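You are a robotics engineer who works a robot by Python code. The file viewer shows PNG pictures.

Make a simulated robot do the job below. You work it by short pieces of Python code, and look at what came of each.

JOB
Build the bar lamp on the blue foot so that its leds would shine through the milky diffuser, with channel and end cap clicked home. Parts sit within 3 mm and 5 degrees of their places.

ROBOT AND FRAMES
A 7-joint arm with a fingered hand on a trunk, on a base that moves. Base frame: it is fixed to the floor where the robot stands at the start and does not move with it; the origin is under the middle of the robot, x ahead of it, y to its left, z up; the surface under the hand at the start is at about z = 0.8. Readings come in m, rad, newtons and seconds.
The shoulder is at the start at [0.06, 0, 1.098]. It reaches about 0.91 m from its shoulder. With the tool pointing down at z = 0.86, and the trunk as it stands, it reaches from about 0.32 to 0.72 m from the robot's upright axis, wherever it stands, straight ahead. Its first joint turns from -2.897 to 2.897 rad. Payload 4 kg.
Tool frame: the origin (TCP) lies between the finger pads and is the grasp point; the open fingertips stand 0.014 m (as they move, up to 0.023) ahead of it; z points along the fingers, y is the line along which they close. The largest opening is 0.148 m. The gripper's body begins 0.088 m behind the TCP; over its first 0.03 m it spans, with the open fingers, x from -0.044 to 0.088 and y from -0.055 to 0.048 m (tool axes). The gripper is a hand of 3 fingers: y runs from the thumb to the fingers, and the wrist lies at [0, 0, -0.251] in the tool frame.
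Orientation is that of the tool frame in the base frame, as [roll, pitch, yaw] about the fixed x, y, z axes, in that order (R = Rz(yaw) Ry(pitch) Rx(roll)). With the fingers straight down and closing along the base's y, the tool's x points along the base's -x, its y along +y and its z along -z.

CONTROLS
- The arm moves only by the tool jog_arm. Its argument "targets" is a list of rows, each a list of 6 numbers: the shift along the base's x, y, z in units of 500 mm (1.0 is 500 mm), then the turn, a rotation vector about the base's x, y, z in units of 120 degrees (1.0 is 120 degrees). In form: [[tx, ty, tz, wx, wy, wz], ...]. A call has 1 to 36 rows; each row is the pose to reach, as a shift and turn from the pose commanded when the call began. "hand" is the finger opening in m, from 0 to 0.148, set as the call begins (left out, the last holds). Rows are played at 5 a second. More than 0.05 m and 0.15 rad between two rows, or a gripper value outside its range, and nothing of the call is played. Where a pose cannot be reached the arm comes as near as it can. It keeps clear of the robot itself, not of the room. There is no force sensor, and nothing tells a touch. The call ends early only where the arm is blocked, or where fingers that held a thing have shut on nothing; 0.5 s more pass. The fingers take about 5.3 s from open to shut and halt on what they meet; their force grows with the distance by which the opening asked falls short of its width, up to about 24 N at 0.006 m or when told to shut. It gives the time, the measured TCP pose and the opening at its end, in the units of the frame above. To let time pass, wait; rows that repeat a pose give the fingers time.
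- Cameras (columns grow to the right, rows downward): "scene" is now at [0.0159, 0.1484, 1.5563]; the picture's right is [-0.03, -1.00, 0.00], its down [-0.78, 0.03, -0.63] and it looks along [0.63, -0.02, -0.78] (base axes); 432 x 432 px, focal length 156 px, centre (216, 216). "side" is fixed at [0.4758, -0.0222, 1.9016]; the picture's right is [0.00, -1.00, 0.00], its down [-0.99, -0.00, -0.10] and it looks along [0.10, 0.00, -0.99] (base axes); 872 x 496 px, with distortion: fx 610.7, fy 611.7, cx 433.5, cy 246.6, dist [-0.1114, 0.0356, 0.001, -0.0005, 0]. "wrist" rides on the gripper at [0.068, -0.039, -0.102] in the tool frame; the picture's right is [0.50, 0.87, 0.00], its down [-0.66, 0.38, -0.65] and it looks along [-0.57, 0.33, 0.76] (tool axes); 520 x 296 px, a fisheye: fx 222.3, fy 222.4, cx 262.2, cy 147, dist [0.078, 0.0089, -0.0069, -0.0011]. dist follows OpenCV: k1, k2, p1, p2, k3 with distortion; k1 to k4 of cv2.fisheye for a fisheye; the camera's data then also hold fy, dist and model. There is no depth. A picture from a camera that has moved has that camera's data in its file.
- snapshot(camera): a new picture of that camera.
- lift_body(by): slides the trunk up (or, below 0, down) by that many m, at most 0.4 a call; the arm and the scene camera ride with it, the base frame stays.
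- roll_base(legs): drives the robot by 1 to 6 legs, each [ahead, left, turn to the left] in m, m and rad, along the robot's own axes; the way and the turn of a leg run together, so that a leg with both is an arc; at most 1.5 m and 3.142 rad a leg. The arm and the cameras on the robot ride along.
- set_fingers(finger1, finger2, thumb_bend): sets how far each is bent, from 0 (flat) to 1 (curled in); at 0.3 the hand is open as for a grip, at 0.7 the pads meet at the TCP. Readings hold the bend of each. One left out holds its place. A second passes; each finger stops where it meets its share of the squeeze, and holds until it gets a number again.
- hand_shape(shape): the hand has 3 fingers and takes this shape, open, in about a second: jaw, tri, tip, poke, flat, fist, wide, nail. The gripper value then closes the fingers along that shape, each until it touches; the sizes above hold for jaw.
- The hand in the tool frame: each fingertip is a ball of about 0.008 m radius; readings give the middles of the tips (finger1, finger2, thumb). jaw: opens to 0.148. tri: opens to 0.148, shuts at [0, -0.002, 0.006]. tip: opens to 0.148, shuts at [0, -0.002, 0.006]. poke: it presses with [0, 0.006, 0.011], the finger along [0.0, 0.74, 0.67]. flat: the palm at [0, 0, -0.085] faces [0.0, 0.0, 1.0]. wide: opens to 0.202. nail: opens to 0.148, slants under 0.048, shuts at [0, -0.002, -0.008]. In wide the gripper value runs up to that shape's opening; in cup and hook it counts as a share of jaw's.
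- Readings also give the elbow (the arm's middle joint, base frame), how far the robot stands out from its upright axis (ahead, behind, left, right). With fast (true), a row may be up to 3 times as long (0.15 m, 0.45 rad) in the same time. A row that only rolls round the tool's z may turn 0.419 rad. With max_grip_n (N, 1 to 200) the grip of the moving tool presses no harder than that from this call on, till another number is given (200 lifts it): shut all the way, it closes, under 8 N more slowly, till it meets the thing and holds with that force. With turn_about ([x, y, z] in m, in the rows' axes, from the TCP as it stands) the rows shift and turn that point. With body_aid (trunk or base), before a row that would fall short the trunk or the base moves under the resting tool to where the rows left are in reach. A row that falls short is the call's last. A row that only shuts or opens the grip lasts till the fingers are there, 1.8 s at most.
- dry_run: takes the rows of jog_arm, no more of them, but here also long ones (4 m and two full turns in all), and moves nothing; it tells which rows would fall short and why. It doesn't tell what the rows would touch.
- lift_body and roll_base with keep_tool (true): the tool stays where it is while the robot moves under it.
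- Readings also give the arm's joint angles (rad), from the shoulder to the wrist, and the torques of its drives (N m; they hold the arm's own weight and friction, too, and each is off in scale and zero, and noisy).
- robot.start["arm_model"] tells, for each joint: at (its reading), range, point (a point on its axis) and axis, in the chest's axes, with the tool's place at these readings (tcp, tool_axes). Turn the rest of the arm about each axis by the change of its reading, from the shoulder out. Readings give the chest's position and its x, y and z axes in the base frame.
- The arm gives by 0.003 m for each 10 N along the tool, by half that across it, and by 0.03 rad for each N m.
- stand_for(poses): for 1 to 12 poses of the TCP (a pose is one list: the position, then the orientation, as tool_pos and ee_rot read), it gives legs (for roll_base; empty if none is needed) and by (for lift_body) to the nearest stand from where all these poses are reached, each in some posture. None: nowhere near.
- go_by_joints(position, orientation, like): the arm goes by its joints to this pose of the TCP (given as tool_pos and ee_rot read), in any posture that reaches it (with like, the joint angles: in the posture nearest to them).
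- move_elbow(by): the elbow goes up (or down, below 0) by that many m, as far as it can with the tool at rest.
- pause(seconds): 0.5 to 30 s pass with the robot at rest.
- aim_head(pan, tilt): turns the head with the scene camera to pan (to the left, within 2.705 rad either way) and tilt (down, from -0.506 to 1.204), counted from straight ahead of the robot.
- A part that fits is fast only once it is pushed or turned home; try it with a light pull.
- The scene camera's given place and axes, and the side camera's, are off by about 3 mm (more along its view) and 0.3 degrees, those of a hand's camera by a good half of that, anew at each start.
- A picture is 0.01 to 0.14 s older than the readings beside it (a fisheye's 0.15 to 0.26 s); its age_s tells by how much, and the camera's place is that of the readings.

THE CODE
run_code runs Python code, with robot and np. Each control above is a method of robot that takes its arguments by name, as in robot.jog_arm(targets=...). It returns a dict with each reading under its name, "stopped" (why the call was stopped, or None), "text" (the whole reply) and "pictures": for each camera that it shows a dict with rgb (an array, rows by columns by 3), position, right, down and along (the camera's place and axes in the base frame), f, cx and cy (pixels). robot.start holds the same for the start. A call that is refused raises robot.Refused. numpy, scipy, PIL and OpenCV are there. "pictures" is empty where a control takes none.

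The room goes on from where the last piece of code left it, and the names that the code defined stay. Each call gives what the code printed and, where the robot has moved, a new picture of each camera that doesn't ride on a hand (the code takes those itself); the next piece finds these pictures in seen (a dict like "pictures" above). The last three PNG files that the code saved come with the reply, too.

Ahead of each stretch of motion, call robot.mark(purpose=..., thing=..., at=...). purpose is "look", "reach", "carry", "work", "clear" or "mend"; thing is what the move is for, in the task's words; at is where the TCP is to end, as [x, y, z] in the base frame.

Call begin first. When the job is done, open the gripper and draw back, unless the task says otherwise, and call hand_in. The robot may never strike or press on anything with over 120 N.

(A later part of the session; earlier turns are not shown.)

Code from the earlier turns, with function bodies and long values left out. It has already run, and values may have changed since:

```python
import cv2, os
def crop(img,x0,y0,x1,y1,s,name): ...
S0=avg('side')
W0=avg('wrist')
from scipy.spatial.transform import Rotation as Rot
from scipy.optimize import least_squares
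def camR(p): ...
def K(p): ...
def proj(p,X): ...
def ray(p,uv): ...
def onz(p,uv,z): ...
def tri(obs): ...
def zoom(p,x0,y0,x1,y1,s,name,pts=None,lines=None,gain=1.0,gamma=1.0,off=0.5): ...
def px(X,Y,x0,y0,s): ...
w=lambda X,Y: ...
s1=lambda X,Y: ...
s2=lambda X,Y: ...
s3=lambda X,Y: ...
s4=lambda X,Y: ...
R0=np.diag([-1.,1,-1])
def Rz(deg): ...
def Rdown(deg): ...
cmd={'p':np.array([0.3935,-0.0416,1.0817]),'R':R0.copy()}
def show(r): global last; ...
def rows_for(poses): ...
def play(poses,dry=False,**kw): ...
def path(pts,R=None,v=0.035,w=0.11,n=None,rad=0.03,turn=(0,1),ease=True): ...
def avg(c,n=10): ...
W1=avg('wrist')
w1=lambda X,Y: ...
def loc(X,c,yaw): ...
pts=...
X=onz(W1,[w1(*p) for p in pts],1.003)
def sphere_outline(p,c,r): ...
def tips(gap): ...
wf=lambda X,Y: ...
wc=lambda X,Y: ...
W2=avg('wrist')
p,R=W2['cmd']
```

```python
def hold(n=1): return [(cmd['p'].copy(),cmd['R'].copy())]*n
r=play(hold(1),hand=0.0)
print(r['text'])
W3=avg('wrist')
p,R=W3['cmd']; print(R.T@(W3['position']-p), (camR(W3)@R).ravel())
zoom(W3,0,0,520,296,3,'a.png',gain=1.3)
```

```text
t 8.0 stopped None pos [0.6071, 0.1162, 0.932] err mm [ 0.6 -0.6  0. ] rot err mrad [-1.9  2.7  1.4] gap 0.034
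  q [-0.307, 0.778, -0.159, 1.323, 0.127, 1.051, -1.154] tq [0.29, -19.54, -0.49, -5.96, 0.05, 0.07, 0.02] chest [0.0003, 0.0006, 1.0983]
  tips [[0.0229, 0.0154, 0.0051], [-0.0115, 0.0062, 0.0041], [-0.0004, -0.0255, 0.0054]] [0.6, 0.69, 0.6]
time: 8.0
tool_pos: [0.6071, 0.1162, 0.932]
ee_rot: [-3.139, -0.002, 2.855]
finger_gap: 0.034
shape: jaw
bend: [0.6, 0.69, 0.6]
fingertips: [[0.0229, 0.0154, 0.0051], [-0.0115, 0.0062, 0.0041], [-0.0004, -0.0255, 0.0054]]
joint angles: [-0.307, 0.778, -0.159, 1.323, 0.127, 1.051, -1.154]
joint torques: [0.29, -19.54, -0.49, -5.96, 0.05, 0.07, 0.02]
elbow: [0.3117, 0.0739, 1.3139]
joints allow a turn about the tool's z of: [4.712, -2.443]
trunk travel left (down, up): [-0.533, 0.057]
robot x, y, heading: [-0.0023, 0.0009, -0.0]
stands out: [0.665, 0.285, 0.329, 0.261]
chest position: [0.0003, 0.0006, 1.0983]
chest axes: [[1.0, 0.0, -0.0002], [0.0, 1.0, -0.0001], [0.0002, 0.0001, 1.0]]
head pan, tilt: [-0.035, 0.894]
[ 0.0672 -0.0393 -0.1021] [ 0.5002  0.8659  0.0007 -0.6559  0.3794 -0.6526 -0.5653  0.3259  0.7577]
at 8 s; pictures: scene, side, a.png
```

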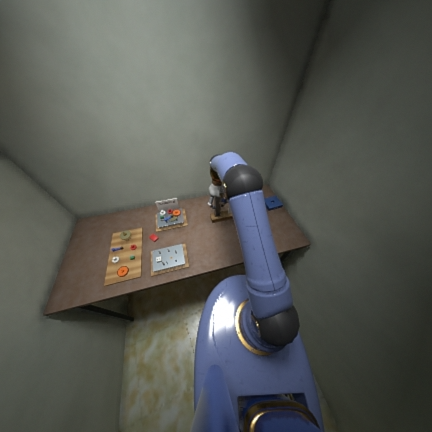

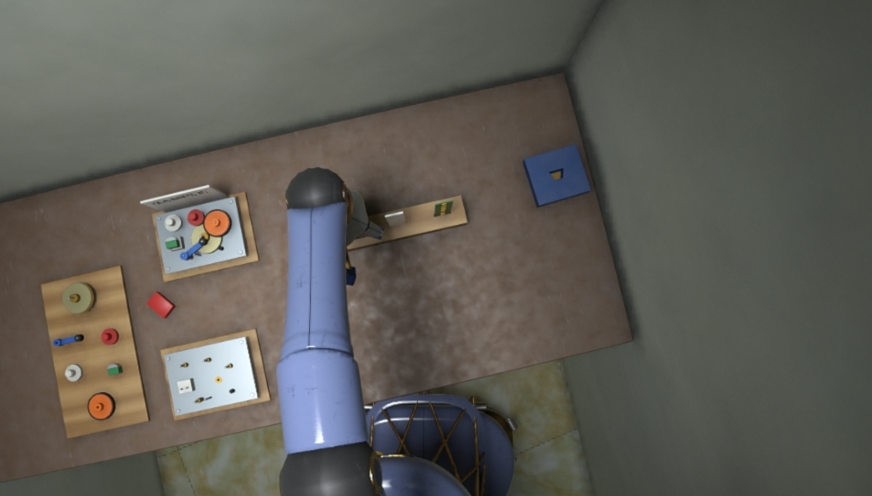

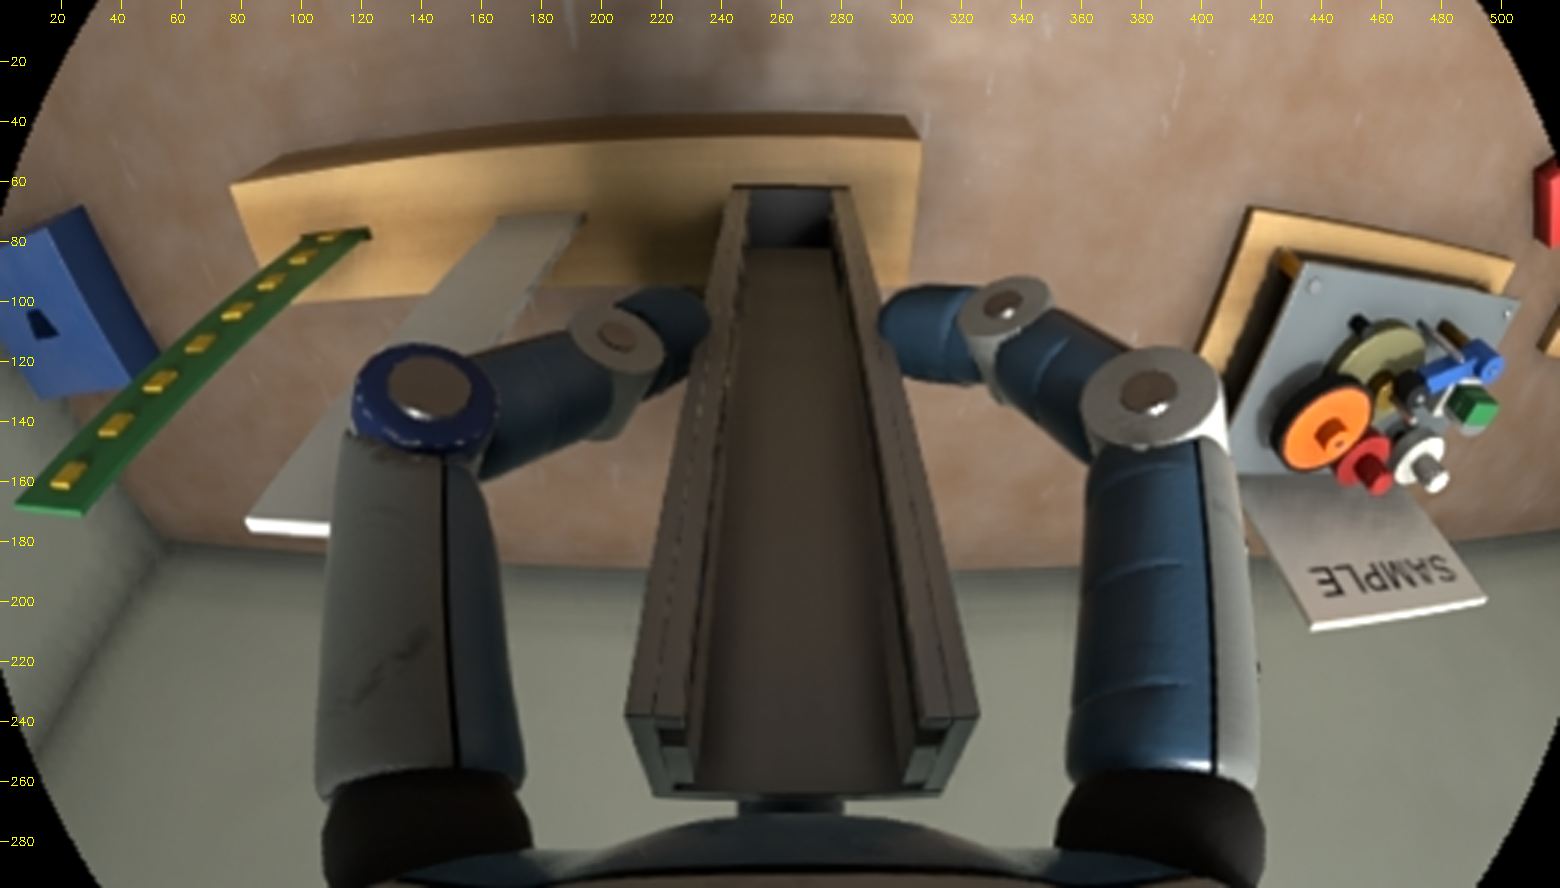

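```python
robot.mark(purpose='carry',thing='channel',at=[0.714,-0.244,0.935])
r=play(path([[0.6055,0.1168,0.985]],v=0.010))
W4=avg('wrist');C4=avg('scene')
zoom(W4,0,0,520,296,3,'a.png',gain=1.3)
zoom(W4,225,25,305,95,14,'b.png',gain=1.6)
zoom(C4,195,190,255,230,20,'c.png',gain=1.3)
```

```text
t 10.1 stopped None pos [0.6061, 0.1167, 0.9856] err mm [ 0.6 -0.1  0.6] rot err mrad [-2.5  0.7  1.4] gap 0.034
  q [-0.305, 0.712, -0.159, 1.269, 0.112, 1.171, -1.141] tq [0.46, -19.45, -0.36, -5.79, 0.06, 0.18, 0.0] chest [0.0003, 0.0007, 1.0983]
  tips [[0.0234, 0.0143, 0.0051], [-0.0098, 0.0057, 0.004], [-0.0004, -0.0255, 0.0054]] [0.6, 0.69, 0.6]
at 10 s; pictures: scene, side, a.png, b.png, c.png
```

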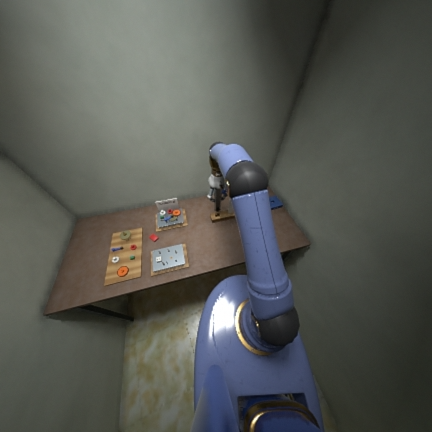

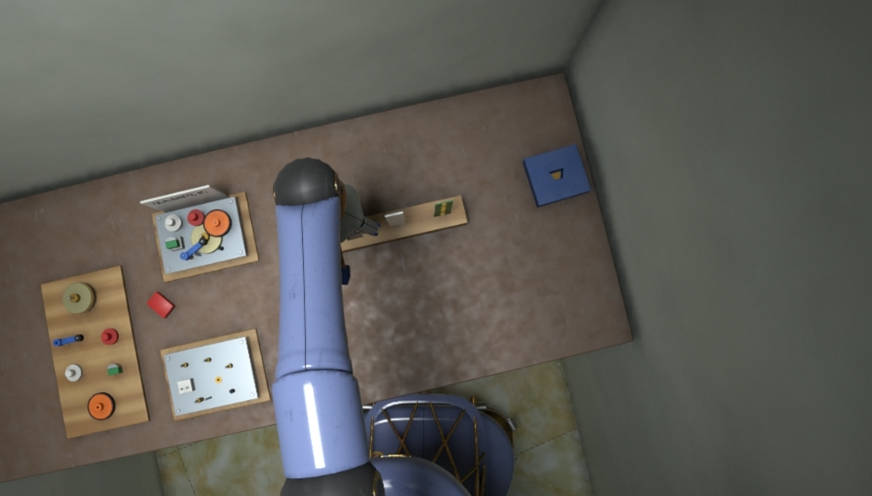

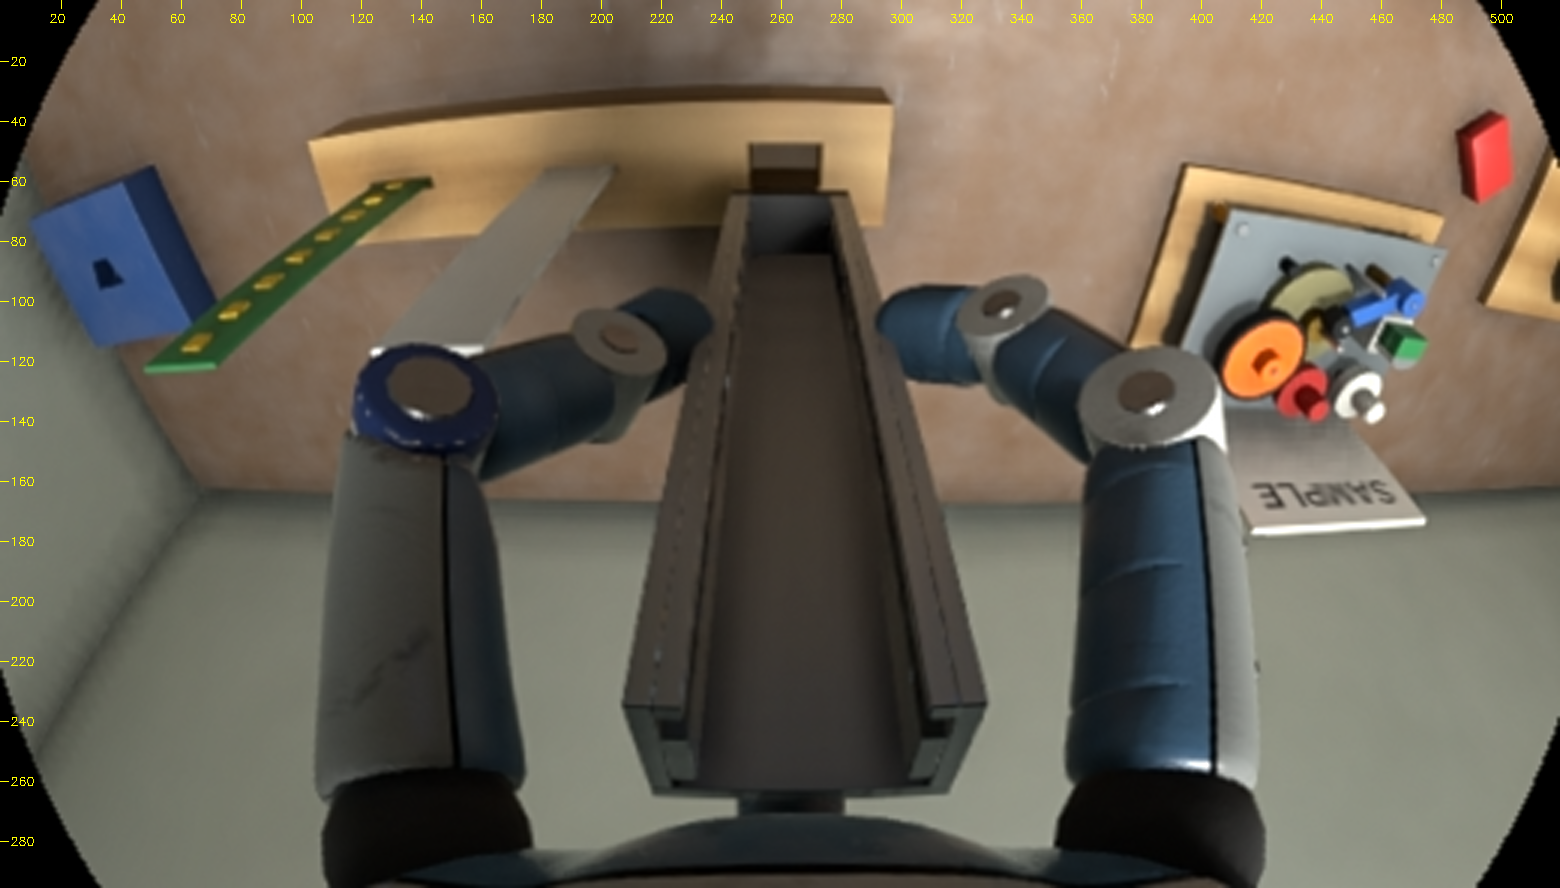

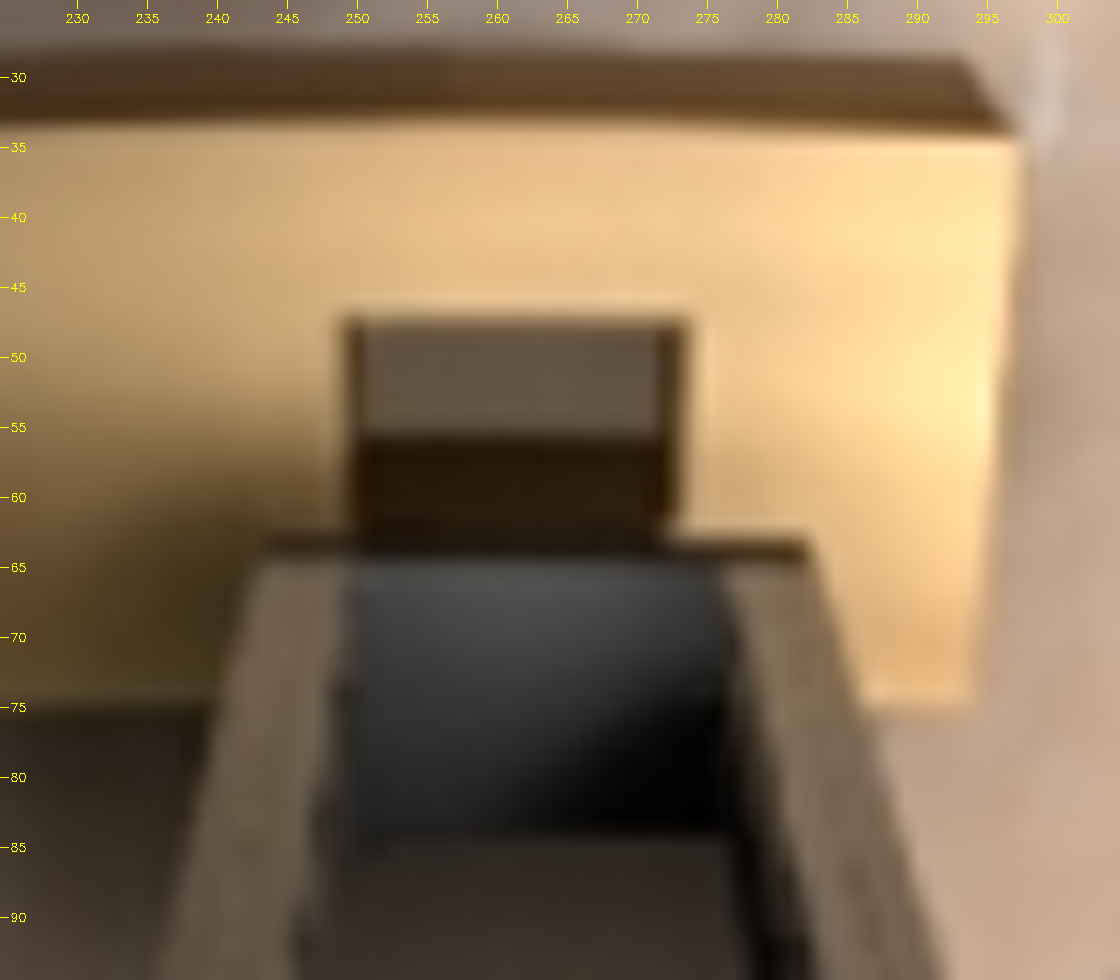

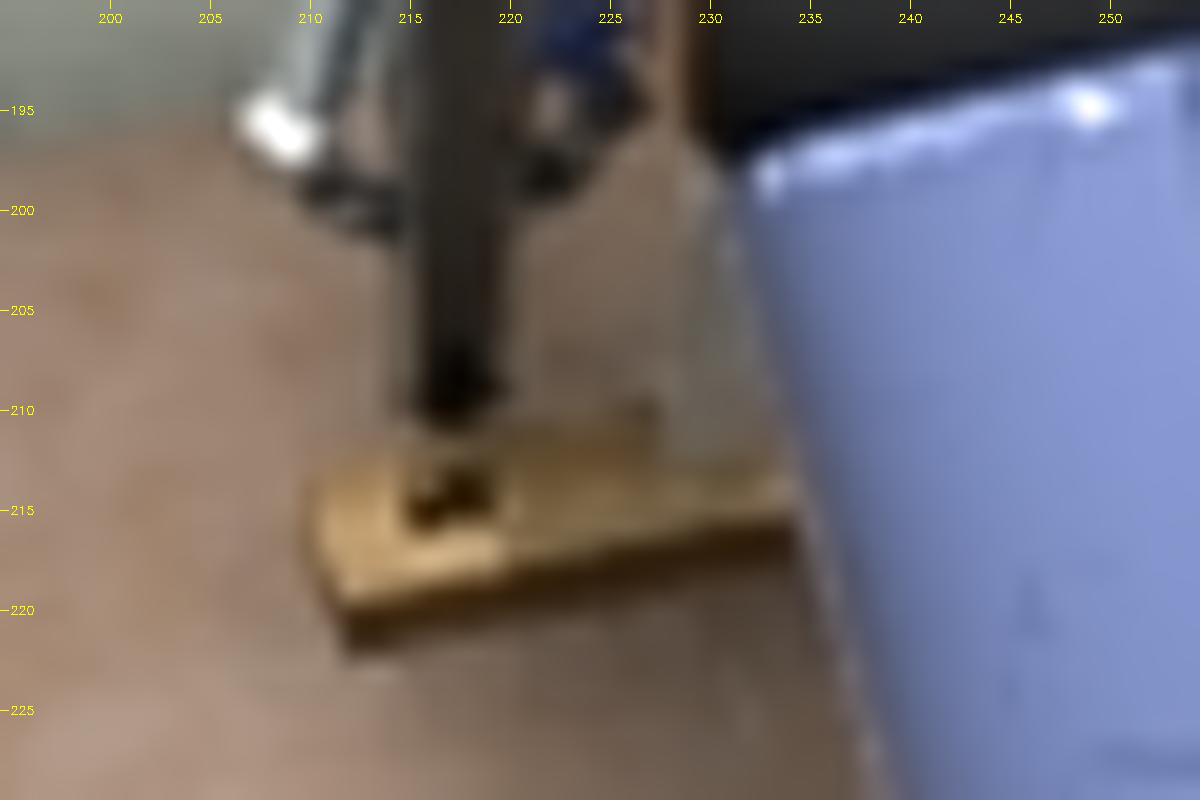

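```python
from scipy.ndimage import map_coordinates, gaussian_filter
MP=np.array([0.0678,-0.0391,-0.102])
a_=np.arccos(0.7572)
MR=np.array([[0.5,0.8660254,0],[-0.8660254*np.cos(a_),0.5*np.cos(a_),-np.sin(a_)],[-0.8660254*np.sin(a_),0.5*np.sin(a_),np.cos(a_)]])
def wcam(W,d=np.zeros(6),m=np.zeros(6)):
    p,R=W['cmd']; R=Rot.from_rotvec(d[3:]).as_matrix()@R; p=p+d[:3]
    c={k:v for k,v in W.items()}; c['position']=p+R@(MP+m[:3]); M=Rot.from_rotvec(m[3:]).as_matrix()@MR@R.T
    c['right'],c['down'],c['along']=M; return c
def find_edges(p,a,b,t0=0.1,t1=0.9,rng=2.0,minc=4,step=1.5,mask=None):
    L=np.linalg.norm(np.diff(proj(p,np.linspace(a+(b-a)*t0,a+(b-a)*t1,6)),axis=0),axis=1).sum()
    ts=np.linspace(t0,t1,int(np.clip(L/step,3,40))); X=a+(b-a)*ts[:,None]
    uv=proj(p,X); tg=proj(p,X+(b-a)*1e-4)-uv; tg/=np.linalg.norm(tg,axis=1)[:,None]; nr=np.c_[-tg[:,1],tg[:,0]]
    s=np.arange(-rng-0.5,rng+0.51,0.1); out=[]; H,Wd=p['f32'].shape[:2]
    if 'spl' not in p['cache']:
        from scipy.ndimage import spline_filter
        p['cache']['spl']=[spline_filter(p['f32'][...,k].astype(float),3) for k in range(3)]
    for t,u,n,g in zip(ts,uv,nr,tg):
        if not(3<u[0]<Wd-4 and 3<u[1]<H-4): continue
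        if mask is not None and mask[int(round(u[1])),int(round(u[0]))]: continue
        q=u+s[None,:,None]*n+np.array([-.7,0,.7])[:,None,None]*g
        pr=np.stack([map_coordinates(c,[q[...,1],q[...,0]],order=3,prefilter=False).mean(0) for c in p['cache']['spl']],1)
        dd=pr[10:]-pr[:-10]; y=dd@[.3,.59,.11]; gr=np.sqrt(y*y+0.15*((dd-y[:,None])**2).sum(1)); ss=s[5:-5]; i=gr.argmax()
        if i==0 or i==len(gr)-1 or gr[i]<minc: continue
        out.append((t,*(u+ss[i]*n),*n))
    return np.array(out).reshape(-1,5)
def fit(model,x0,sig,iters=(2.5,1.5,1.2),verbose=True,minc=4):
    # model(x)-> list of (cam,[(a,b,t0,t1)],mask); x dict; sig: prior sigma of the free entries
    keys=list(sig); sz=[np.size(x0[k]) for k in keys]; S=np.concatenate([np.ones(n)*sig[k] for k,n in zip(keys,sz)]); v0=np.concatenate([np.ravel(x0[k]) for k in keys]).astype(float)
    def un(z):
        x=dict(x0); v=v0+z*S; i=0
        for k,n in zip(keys,sz): x[k]=v[i] if np.ndim(x0[k])==0 else v[i:i+n]; i+=n
        return x
    z=np.zeros(len(v0))
    for rng in iters:
        M=[[find_edges(c,*e,rng=rng,mask=mk,minc=minc) for e in E] for c,E,mk in model(un(z))]
        def res(z):
            out=[]
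            for (c,E,mk),Ms in zip(model(un(z)),M):
                X=np.concatenate([e[0]+(e[1]-e[0])*m[:,:1] for e,m in zip(E,Ms)]); m=np.concatenate(Ms)
                d=((proj(c,X)-m[:,1:3])*m[:,3:5]).sum(1)/0.3
                out.append(0.5*np.sign(d)*np.sqrt(np.log1p(d*d)))
            return np.concatenate(out+[z])
        so=least_squares(res,z,diff_step=None,x_scale=1.0,jac='2-point'); z=so.x
    sd=np.sqrt(np.diag(np.linalg.inv(so.jac.T@so.jac)))*S; x=un(z)
    if verbose:
        d=so.fun[:-len(z)]*2; print('n',len(d),'median px',np.median(np.sqrt(np.expm1(d*d))*0.3)); i=0
        for k,n in zip(keys,sz): print(' ',k,np.round(x[k],5),'+-',np.round(sd[i:i+n],5)); i+=n
    return x
def T(c,yaw,tilt=(0,0)):
    R=Rz(yaw)@Rot.from_rotvec(np.radians([tilt[0],tilt[1],0])).as_matrix()
    return lambda *v: np.array(c)+R@np.array(v,float)
def loop(P,t0=0.08,t1=0.92): return [(P[i],P[(i+1)%len(P)],t0,t1) for i in range(len(P))]
def rect(f,d,w,z): return [f(-d/2,-w/2,z),f(-d/2,w/2,z),f(d/2,w/2,z),f(d/2,-w/2,z)]
def chan_edges(f,x,top=True,low=True):
    D,Wd,L=x['cD'],x['cW'],x['cL']; E=[]
    if top: E+=loop(rect(f,D,Wd,0),.1,.9)[1:]+[(f(-D/2,s*Wd/2,0),f(-D/2,s*.012,0),.25,.75) for s in(-1,1)]
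    for s in(-1,1):
        E+=[(f(-D/2,s*Wd/2,0),f(-D/2,s*Wd/2,-L),.02,.3),(f(-D/2,s*Wd/2,0),f(-D/2,s*Wd/2,-L),.55,.96)]
    if low: E+=[(f(D/2-0.003,-.011,-L+x['cP']),f(D/2-0.003,.011,-L+x['cP']),.1,.9),(f(-D/2,-Wd/2,-L),f(-D/2,Wd/2,-L),.08,.92)]
    return E
def foot_edges(f,x,sock=True):
    E=loop(rect(f,x['fD'],x['fW'],0))
    if sock: E+=loop([f(x['s0'],x['sy']-x['sa']/2,0),f(x['s0'],x['sy']+x['sa']/2,0),f(x['s1'],x['sy']+x['sb']/2,0),f(x['s1'],x['sy']-x['sb']/2,0)],.2,.8)
    return E
for Wk in (W0,W1,W2,W3,W4,S0): Wk['cache']={}
def pmask(polys,shape=(296,520),s=3):
    m=np.zeros(shape,np.uint8)
    for P in polys: cv2.fillPoly(m,[np.int32(np.array(P)/s)],1)
    return cv2.dilate(m,np.ones((5,5),np.uint8))>0
mk0=pmask([[(750,590),(825,590),(835,880),(745,880)]])
def scam(S,d):
    c=dict(S); c['position']=S['position']+d[:3]; c['right'],c['down'],c['along']=camR(S)@Rot.from_rotvec(d[3:]).as_matrix().T; return c
def model1(x):
    fr=T(x['rack'],x['ryaw']); fc=T([*x['ch'],x['rack'][2]+x['cL']],x['cyaw']); ff=T(x['foot'],x['fyaw'])
    Rt=rect(fr,x['rD'],x['rW'],0); Rb=rect(fr,x['rD'],x['rW'],x['tz']-x['rack'][2])
    ER=[(Rt[0],Rt[1],.03,.97),(Rt[1],Rt[2],.1,.9),(Rt[3],Rt[0],.3,.9),(Rb[0],Rb[1],.03,.97),(Rt[2],Rt[3],.62,.72)]
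    Fb=rect(ff,x['fD'],x['fW'],x['tz']-x['foot'][2]); EF=foot_edges(ff,x)+[(Fb[1],Fb[2],.08,.8)]
    EC=chan_edges(fc,x)
    return [(wcam(W0,x['d0'],x['m']),ER+EC[:2]+EC[7:9]+EC[10:],mk0),(wcam(W1,x['d1'],x['m']),ER+EC+EF,None),(wcam(W2,x['d2'],x['m']),ER+EC+EF[1:2]+EF[4:],None),(wcam(W4,x['d4'],x['m']),ER+EF,None),
            (scam(S0,x['ds']),[ER[0],ER[2],(Rt[2],Rt[3],.3,.97)]+EF[:8],None)]
X0=dict(rack=np.array([0.625,0.040,0.834]),ryaw=13.,rD=.05,rW=.24,tz=0.80,ch=np.array([0.6073,0.117]),cyaw=13.4,cD=.0226,cW=.036,cL=.169,cP=.003,foot=np.array([0.714,-0.2438,0.831]),fyaw=17.,fD=.089,fW=.099,s0=-.009,s1=.009,sa=.015,sb=.028,sy=0.,m=np.zeros(6),d0=np.zeros(6),d1=np.zeros(6),d2=np.zeros(6),d4=np.zeros(6),ds=np.zeros(6))
sd6=np.r_[[.0005]*3,[.002]*3]
def overlay(ent,box,name,**kw): zoom(ent[0],*box,name,lines=[[e[0]+(e[1]-e[0])*e[2],e[0]+(e[1]-e[0])*e[3]] for e in ent[1]],**kw)
Mo=model1(X0)
overlay(Mo[1],(20,10,310,125,5),'a.png',gain=1.3);overlay(Mo[2],(0,20,340,280,4),'b.png',gain=1.3);overlay(Mo[3],(0,10,310,125,5),'c.png',gain=1.3)
```

```text
at 10 s; pictures: a.png, b.png, c.png
```

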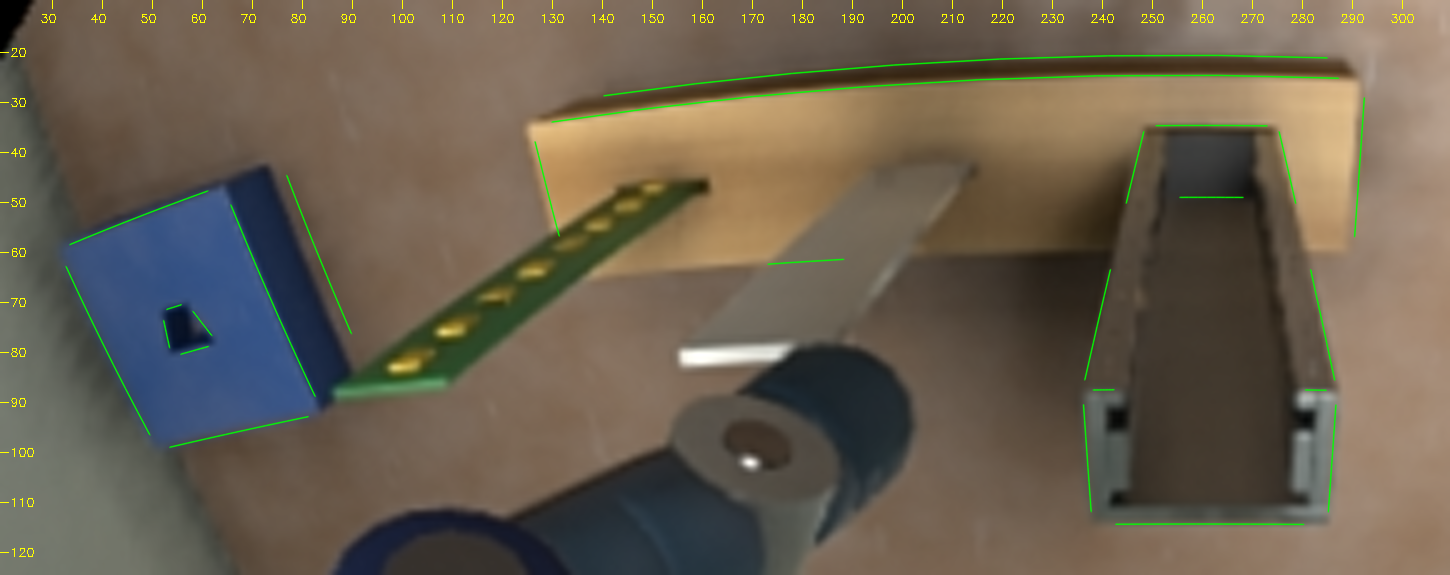

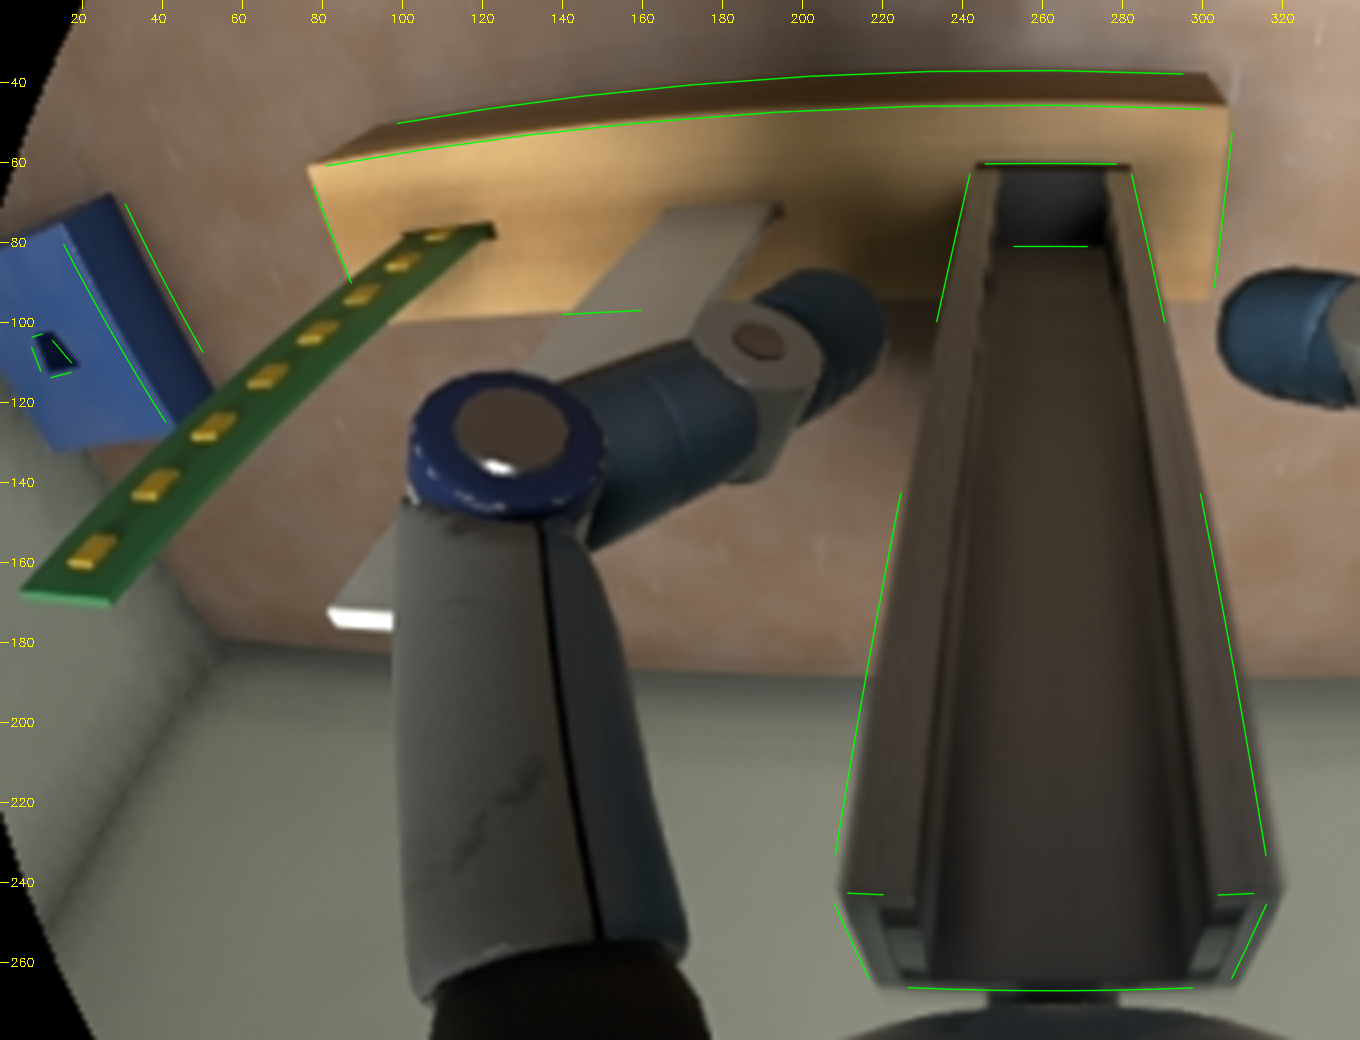

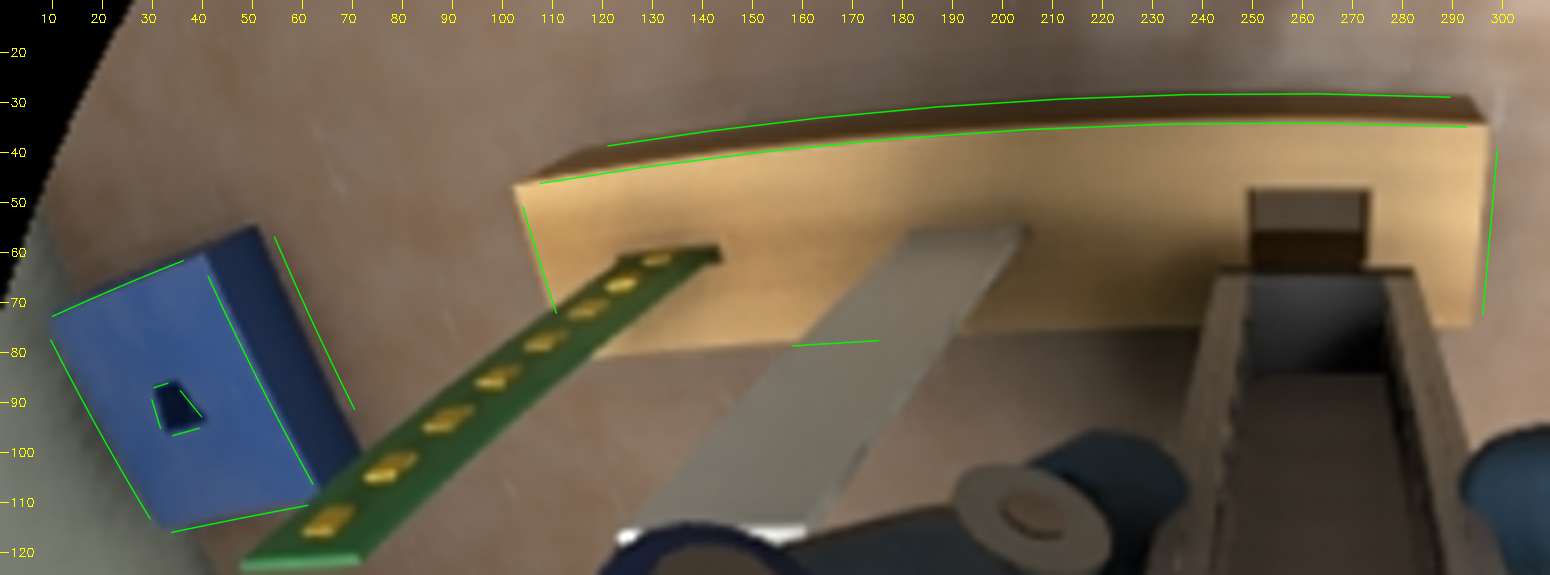

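```python
def model1(x):
    fr=T(x['rack'],x['ryaw']); fc=T([*x['ch'],x['rack'][2]+x['cL']],x['cyaw']); ff=T(x['foot'],x['fyaw'])
    Rt=rect(fr,x['rD'],x['rW'],0); Rb=rect(fr,x['rD'],x['rW'],x['tz']-x['rack'][2])
    ER=[(Rt[0],Rt[1],.03,.97),(Rt[1],Rt[2],.1,.9),(Rt[3],Rt[0],.3,.9),(Rb[0],Rb[1],.03,.97),(Rt[2],Rt[3],.74,.84)]
    Fb=rect(ff,x['fD'],x['fW'],x['tz']-x['foot'][2]); EF=foot_edges(ff,x)+[(Fb[1],Fb[2],.08,.8)]
    EC=chan_edges(fc,x)
    return [(wcam(W0,x['d0'],x['m']),ER[:4]+[(Rt[2],Rt[3],.55,.7)]+EC[:2]+EC[7:9]+EC[10:],mk0),(wcam(W1,x['d1'],x['m']),ER+EC+EF,None),(wcam(W2,x['d2'],x['m']),ER+EC+EF[1:2]+EF[4:],None),(wcam(W4,x['d4'],x['m']),ER+EF,None),
            (scam(S0,x['ds']),[ER[0],ER[2],(Rt[2],Rt[3],.3,.97)]+EF[:8],None)]
X0['tz']=0.803
sig=dict(rack=.005,ryaw=2,rD=.003,rW=.003,tz=.005,ch=.005,cyaw=2,cD=.002,cW=.002,cL=.005,cP=.001,foot=.005,fyaw=2,fD=.003,fW=.003,s0=.002,s1=.002,sa=.002,sb=.002,m=np.r_[[.001]*3,[.003]*3],d0=sd6,d1=sd6,d2=sd6,d4=sd6,ds=np.r_[.003,.003,.005,[.005]*3])
import time;t=time.time()
X1=fit(model1,X0,sig,iters=(3,1.5,1.2));print(time.time()-t)
Mo=model1(X1)
overlay(Mo[2],(0,20,340,280,4),'b.png',gain=1.3)
def held_model(W,X):
    def mod(x):
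        fc=T(x['top'],x['yaw'],x['tilt']); return [(wcam(W,np.zeros(6),X['m']),chan_edges(fc,X),None)]
    return mod
H4=fit(held_model(W4,X1),dict(top=W4['cmd'][0]+[-0.005,0.001,0.071],yaw=13.4,tilt=np.array([-.3,-2.5])),dict(top=.01,yaw=3,tilt=3),iters=(5,3,1.5,1.2))
overlay(held_model(W4,X1)(H4)[0],(180,50,350,280,5),'a.png',gain=1.5)
```

```text
n 1409 median px 0.09898157150411101
  rack [0.6242 0.0394 0.8333] +- [0.001  0.001  0.0013]
  ryaw 12.94238 +- [0.131]
  rD 0.0499 +- [0.0002]
  rW 0.23957 +- [0.0008]
  tz 0.80033 +- [0.0013]
  ch [0.6069 0.1175] +- [0.001 0.001]
  cyaw 12.98538 +- [0.3304]
  cD 0.02207 +- [0.0002]
  cW 0.03622 +- [0.0002]
  cL 0.17004 +- [0.0006]
  cP 0.00454 +- [0.0007]
  foot [ 0.7156 -0.2469  0.8248] +- [0.0012 0.0014 0.0013]
  fyaw 16.52897 +- [0.2207]
  fD 0.08888 +- [0.0003]
  fW 0.09962 +- [0.0004]
  s0 -0.00834 +- [0.0004]
  s1 0.00868 +- [0.0003]
  sa 0.01443 +- [0.0013]
  sb 0.02714 +- [0.0013]
  m [-0.0001 -0.     -0.0003 -0.0011 -0.0029 -0.0019] +- [0.0009 0.0009 0.0009 0.0014 0.0015 0.0018]
  d0 [ 0.0001  0.0001  0.0001  0.0002 -0.0009  0.0003] +- [0.0005 0.0005 0.0005 0.0016 0.0015 0.0016]
  d1 [-0.0001 -0.0002 -0.0003  0.0016  0.002   0.001 ] +- [0.0003 0.0003 0.0004 0.0012 0.0013 0.0012]
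  d2 [ 0.     -0.0004 -0.0001 -0.0005 -0.0004 -0.0004] +- [0.0003 0.0003 0.0004 0.0011 0.0014 0.0013]
  d4 [-0.0001  0.0005  0.0003  0.0003  0.0003 -0.0006] +- [0.0003 0.0003 0.0004 0.0014 0.0016 0.0012]
  ds [-0.0003 -0.0001  0.002  -0.001  -0.0003 -0.0007] +- [0.0026 0.0026 0.0033 0.0025 0.0025 0.0023]
2.0953927040100098
n 226 median px 0.10645589610945136
  top [0.5979 0.1168 1.0579] +- [0.0001 0.     0.0001]
  yaw 13.12319 +- [0.2916]
  tilt [-0.1545 -3.6389] +- [0.0415 0.0737]
at 10 s; pictures: b.png, a.png
```

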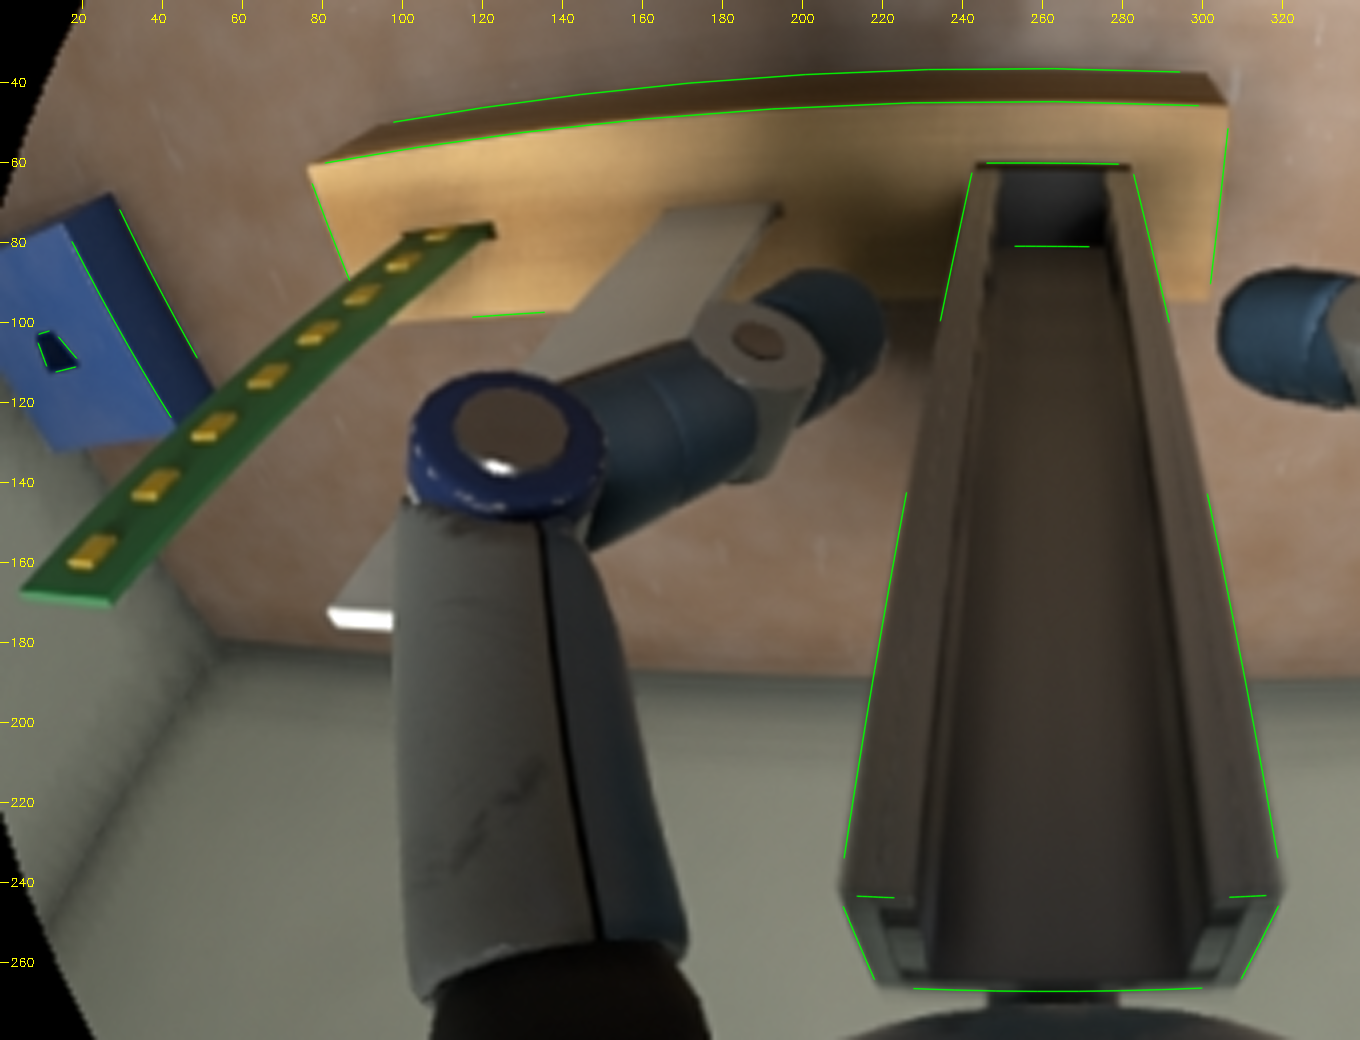

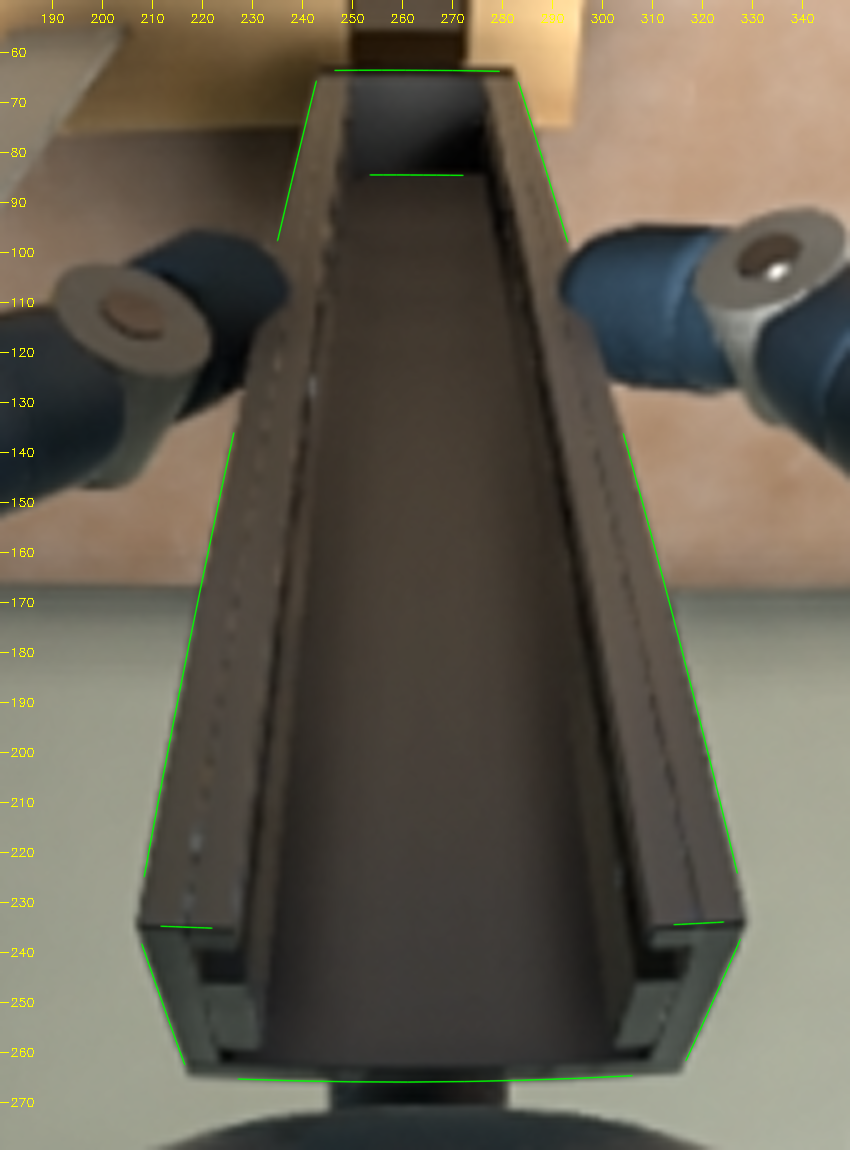

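```python
def Rof(yaw,tilt): return Rz(yaw)@Rot.from_rotvec(np.radians([tilt[0],tilt[1],0])).as_matrix()
def inhand(W,p,R): return W['cmd'][1].T@(p-W['cmd'][0]), W['cmd'][1].T@R
_avg=avg
def avg(c,n=10):
    p=_avg(c,n); p['cache']={}; return p
gp,gR=inhand(W4,H4['top'],Rof(H4['yaw'],H4['tilt']))
Rt=Rz(16.5)@gR.T
r=play(path([[0.606,0.115,1.065]],Rt,v=0.025))
z0=r['chest position'][2]
r=robot.lift_body(by=0.055); cmd['p'][2]+=r['chest position'][2]-z0; show(r)
W5=avg('wrist');C5=avg('scene',20)
def fit_held(W,X,gp,gR):
    p,R=W['cmd']; Rc=R@gR; yaw=np.degrees(np.arctan2(Rc[1,0],Rc[0,0])); tl=np.degrees(Rot.from_matrix(Rz(-yaw)@Rc).as_rotvec()[:2])
    H=fit(held_model(W,X),dict(top=p+R@gp,yaw=yaw,tilt=tl),dict(top=.01,yaw=3,tilt=3),iters=(5,3,1.5,1.2))
    return H,inhand(W,H['top'],Rof(H['yaw'],H['tilt']))
H5,(gp5,gR5)=fit_held(W5,X1,gp,gR); print(gp,gp5)
overlay(held_model(W5,X1)(H5)[0],(0,0,520,296,3),'a.png',gain=1.3)
u=proj(C5,H5['top']-[0,0,0.17])[0].astype(int);print(u)
zoom(C5,u[0]-15,u[1]-15,u[0]+15,u[1]+15,30,'b.png',gain=1.5)
print(np.round(C5['f32'][u[1]-5:u[1]+8,u[0]-6:u[0]+8].mean(2)).astype(int))
```

```text
t 11.6 stopped None pos [0.6063, 0.116, 1.0654] err mm [0.3 1.  0.4] rot err mrad [-4.5 -3.6 -4.5] gap 0.034
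  q [-0.284, 0.719, -0.143, 1.004, 0.087, 1.485, -1.175] tq [0.52, -18.7, -0.24, -6.15, 0.07, 0.26, 0.01] chest [0.0003, 0.0006, 1.0983]
  tips [[0.0234, 0.0143, 0.0051], [-0.0098, 0.0057, 0.004], [-0.0004, -0.0255, 0.0054]] [0.6, 0.69, 0.6]
t 12.8 stopped None pos [0.6068, 0.1145, 1.1204] err mm [ 0.8 -0.5  1.5] rot err mrad [-3.  -1.9 -3.6] gap 0.034
  q [-0.291, 0.719, -0.159, 1.004, 0.096, 1.487, -1.18] tq [0.25, -19.81, -0.34, -6.39, 0.01, 0.29, 0.04] chest [0.001, -0.0002, 1.1522]
  tips [[0.0232, 0.0143, 0.0042], [-0.0098, 0.0057, 0.004], [-0.0004, -0.0255, 0.0054]] [0.6, 0.69, 0.6]
n 214 median px 0.10177357116913935
  top [0.6033 0.1155 1.1922] +- [0.0001 0.0001 0.0001]
  yaw 16.73646 +- [0.3087]
  tilt [0.1083 0.4846] +- [0.0527 0.0642]
[ 0.0073 -0.0021 -0.0729] [ 0.0069 -0.0022 -0.073 ]
[218 199]
[[101 102  79  66  58  26  17  19  32  52  82  84  81  82]
 [ 97 100  76  66  60  25  15  19  38  60  81  81  79  79]
 [ 92  96  76  68  59  24  14  17  35  62  78  78  76  78]
 [ 90  91  78  70  53  21  11  14  37  67  76  74  72  72]
 [ 88  88  73  69  49  20  14  11  23  58  70  70  70  70]
 [ 84  81  72  70  47  20  16  10  16  46  70  71  72  70]
 [ 85  83  77  67  42  17  14  19  40  53  69  71  71  69]
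 [ 87  87  85  64  36   9  15  42  72  71  72  73  73  71]
 [ 85  85  87  87  76  41  43  59  73  71  71  73  74  74]
 [ 85  84  84  82  82  79  75  73  72  72  72  72  71  71]
 [ 85  84  83  79  76  75  73  72  72  72  72  73  71  70]
 [ 84  83  82  77  73  70  70  71  72  73  72  72  70  70]
 [ 84  82  81  77  72  70  70  71  71  71  71  70  69  68]]
at 13 s; pictures: scene, side, a.png, b.png
```

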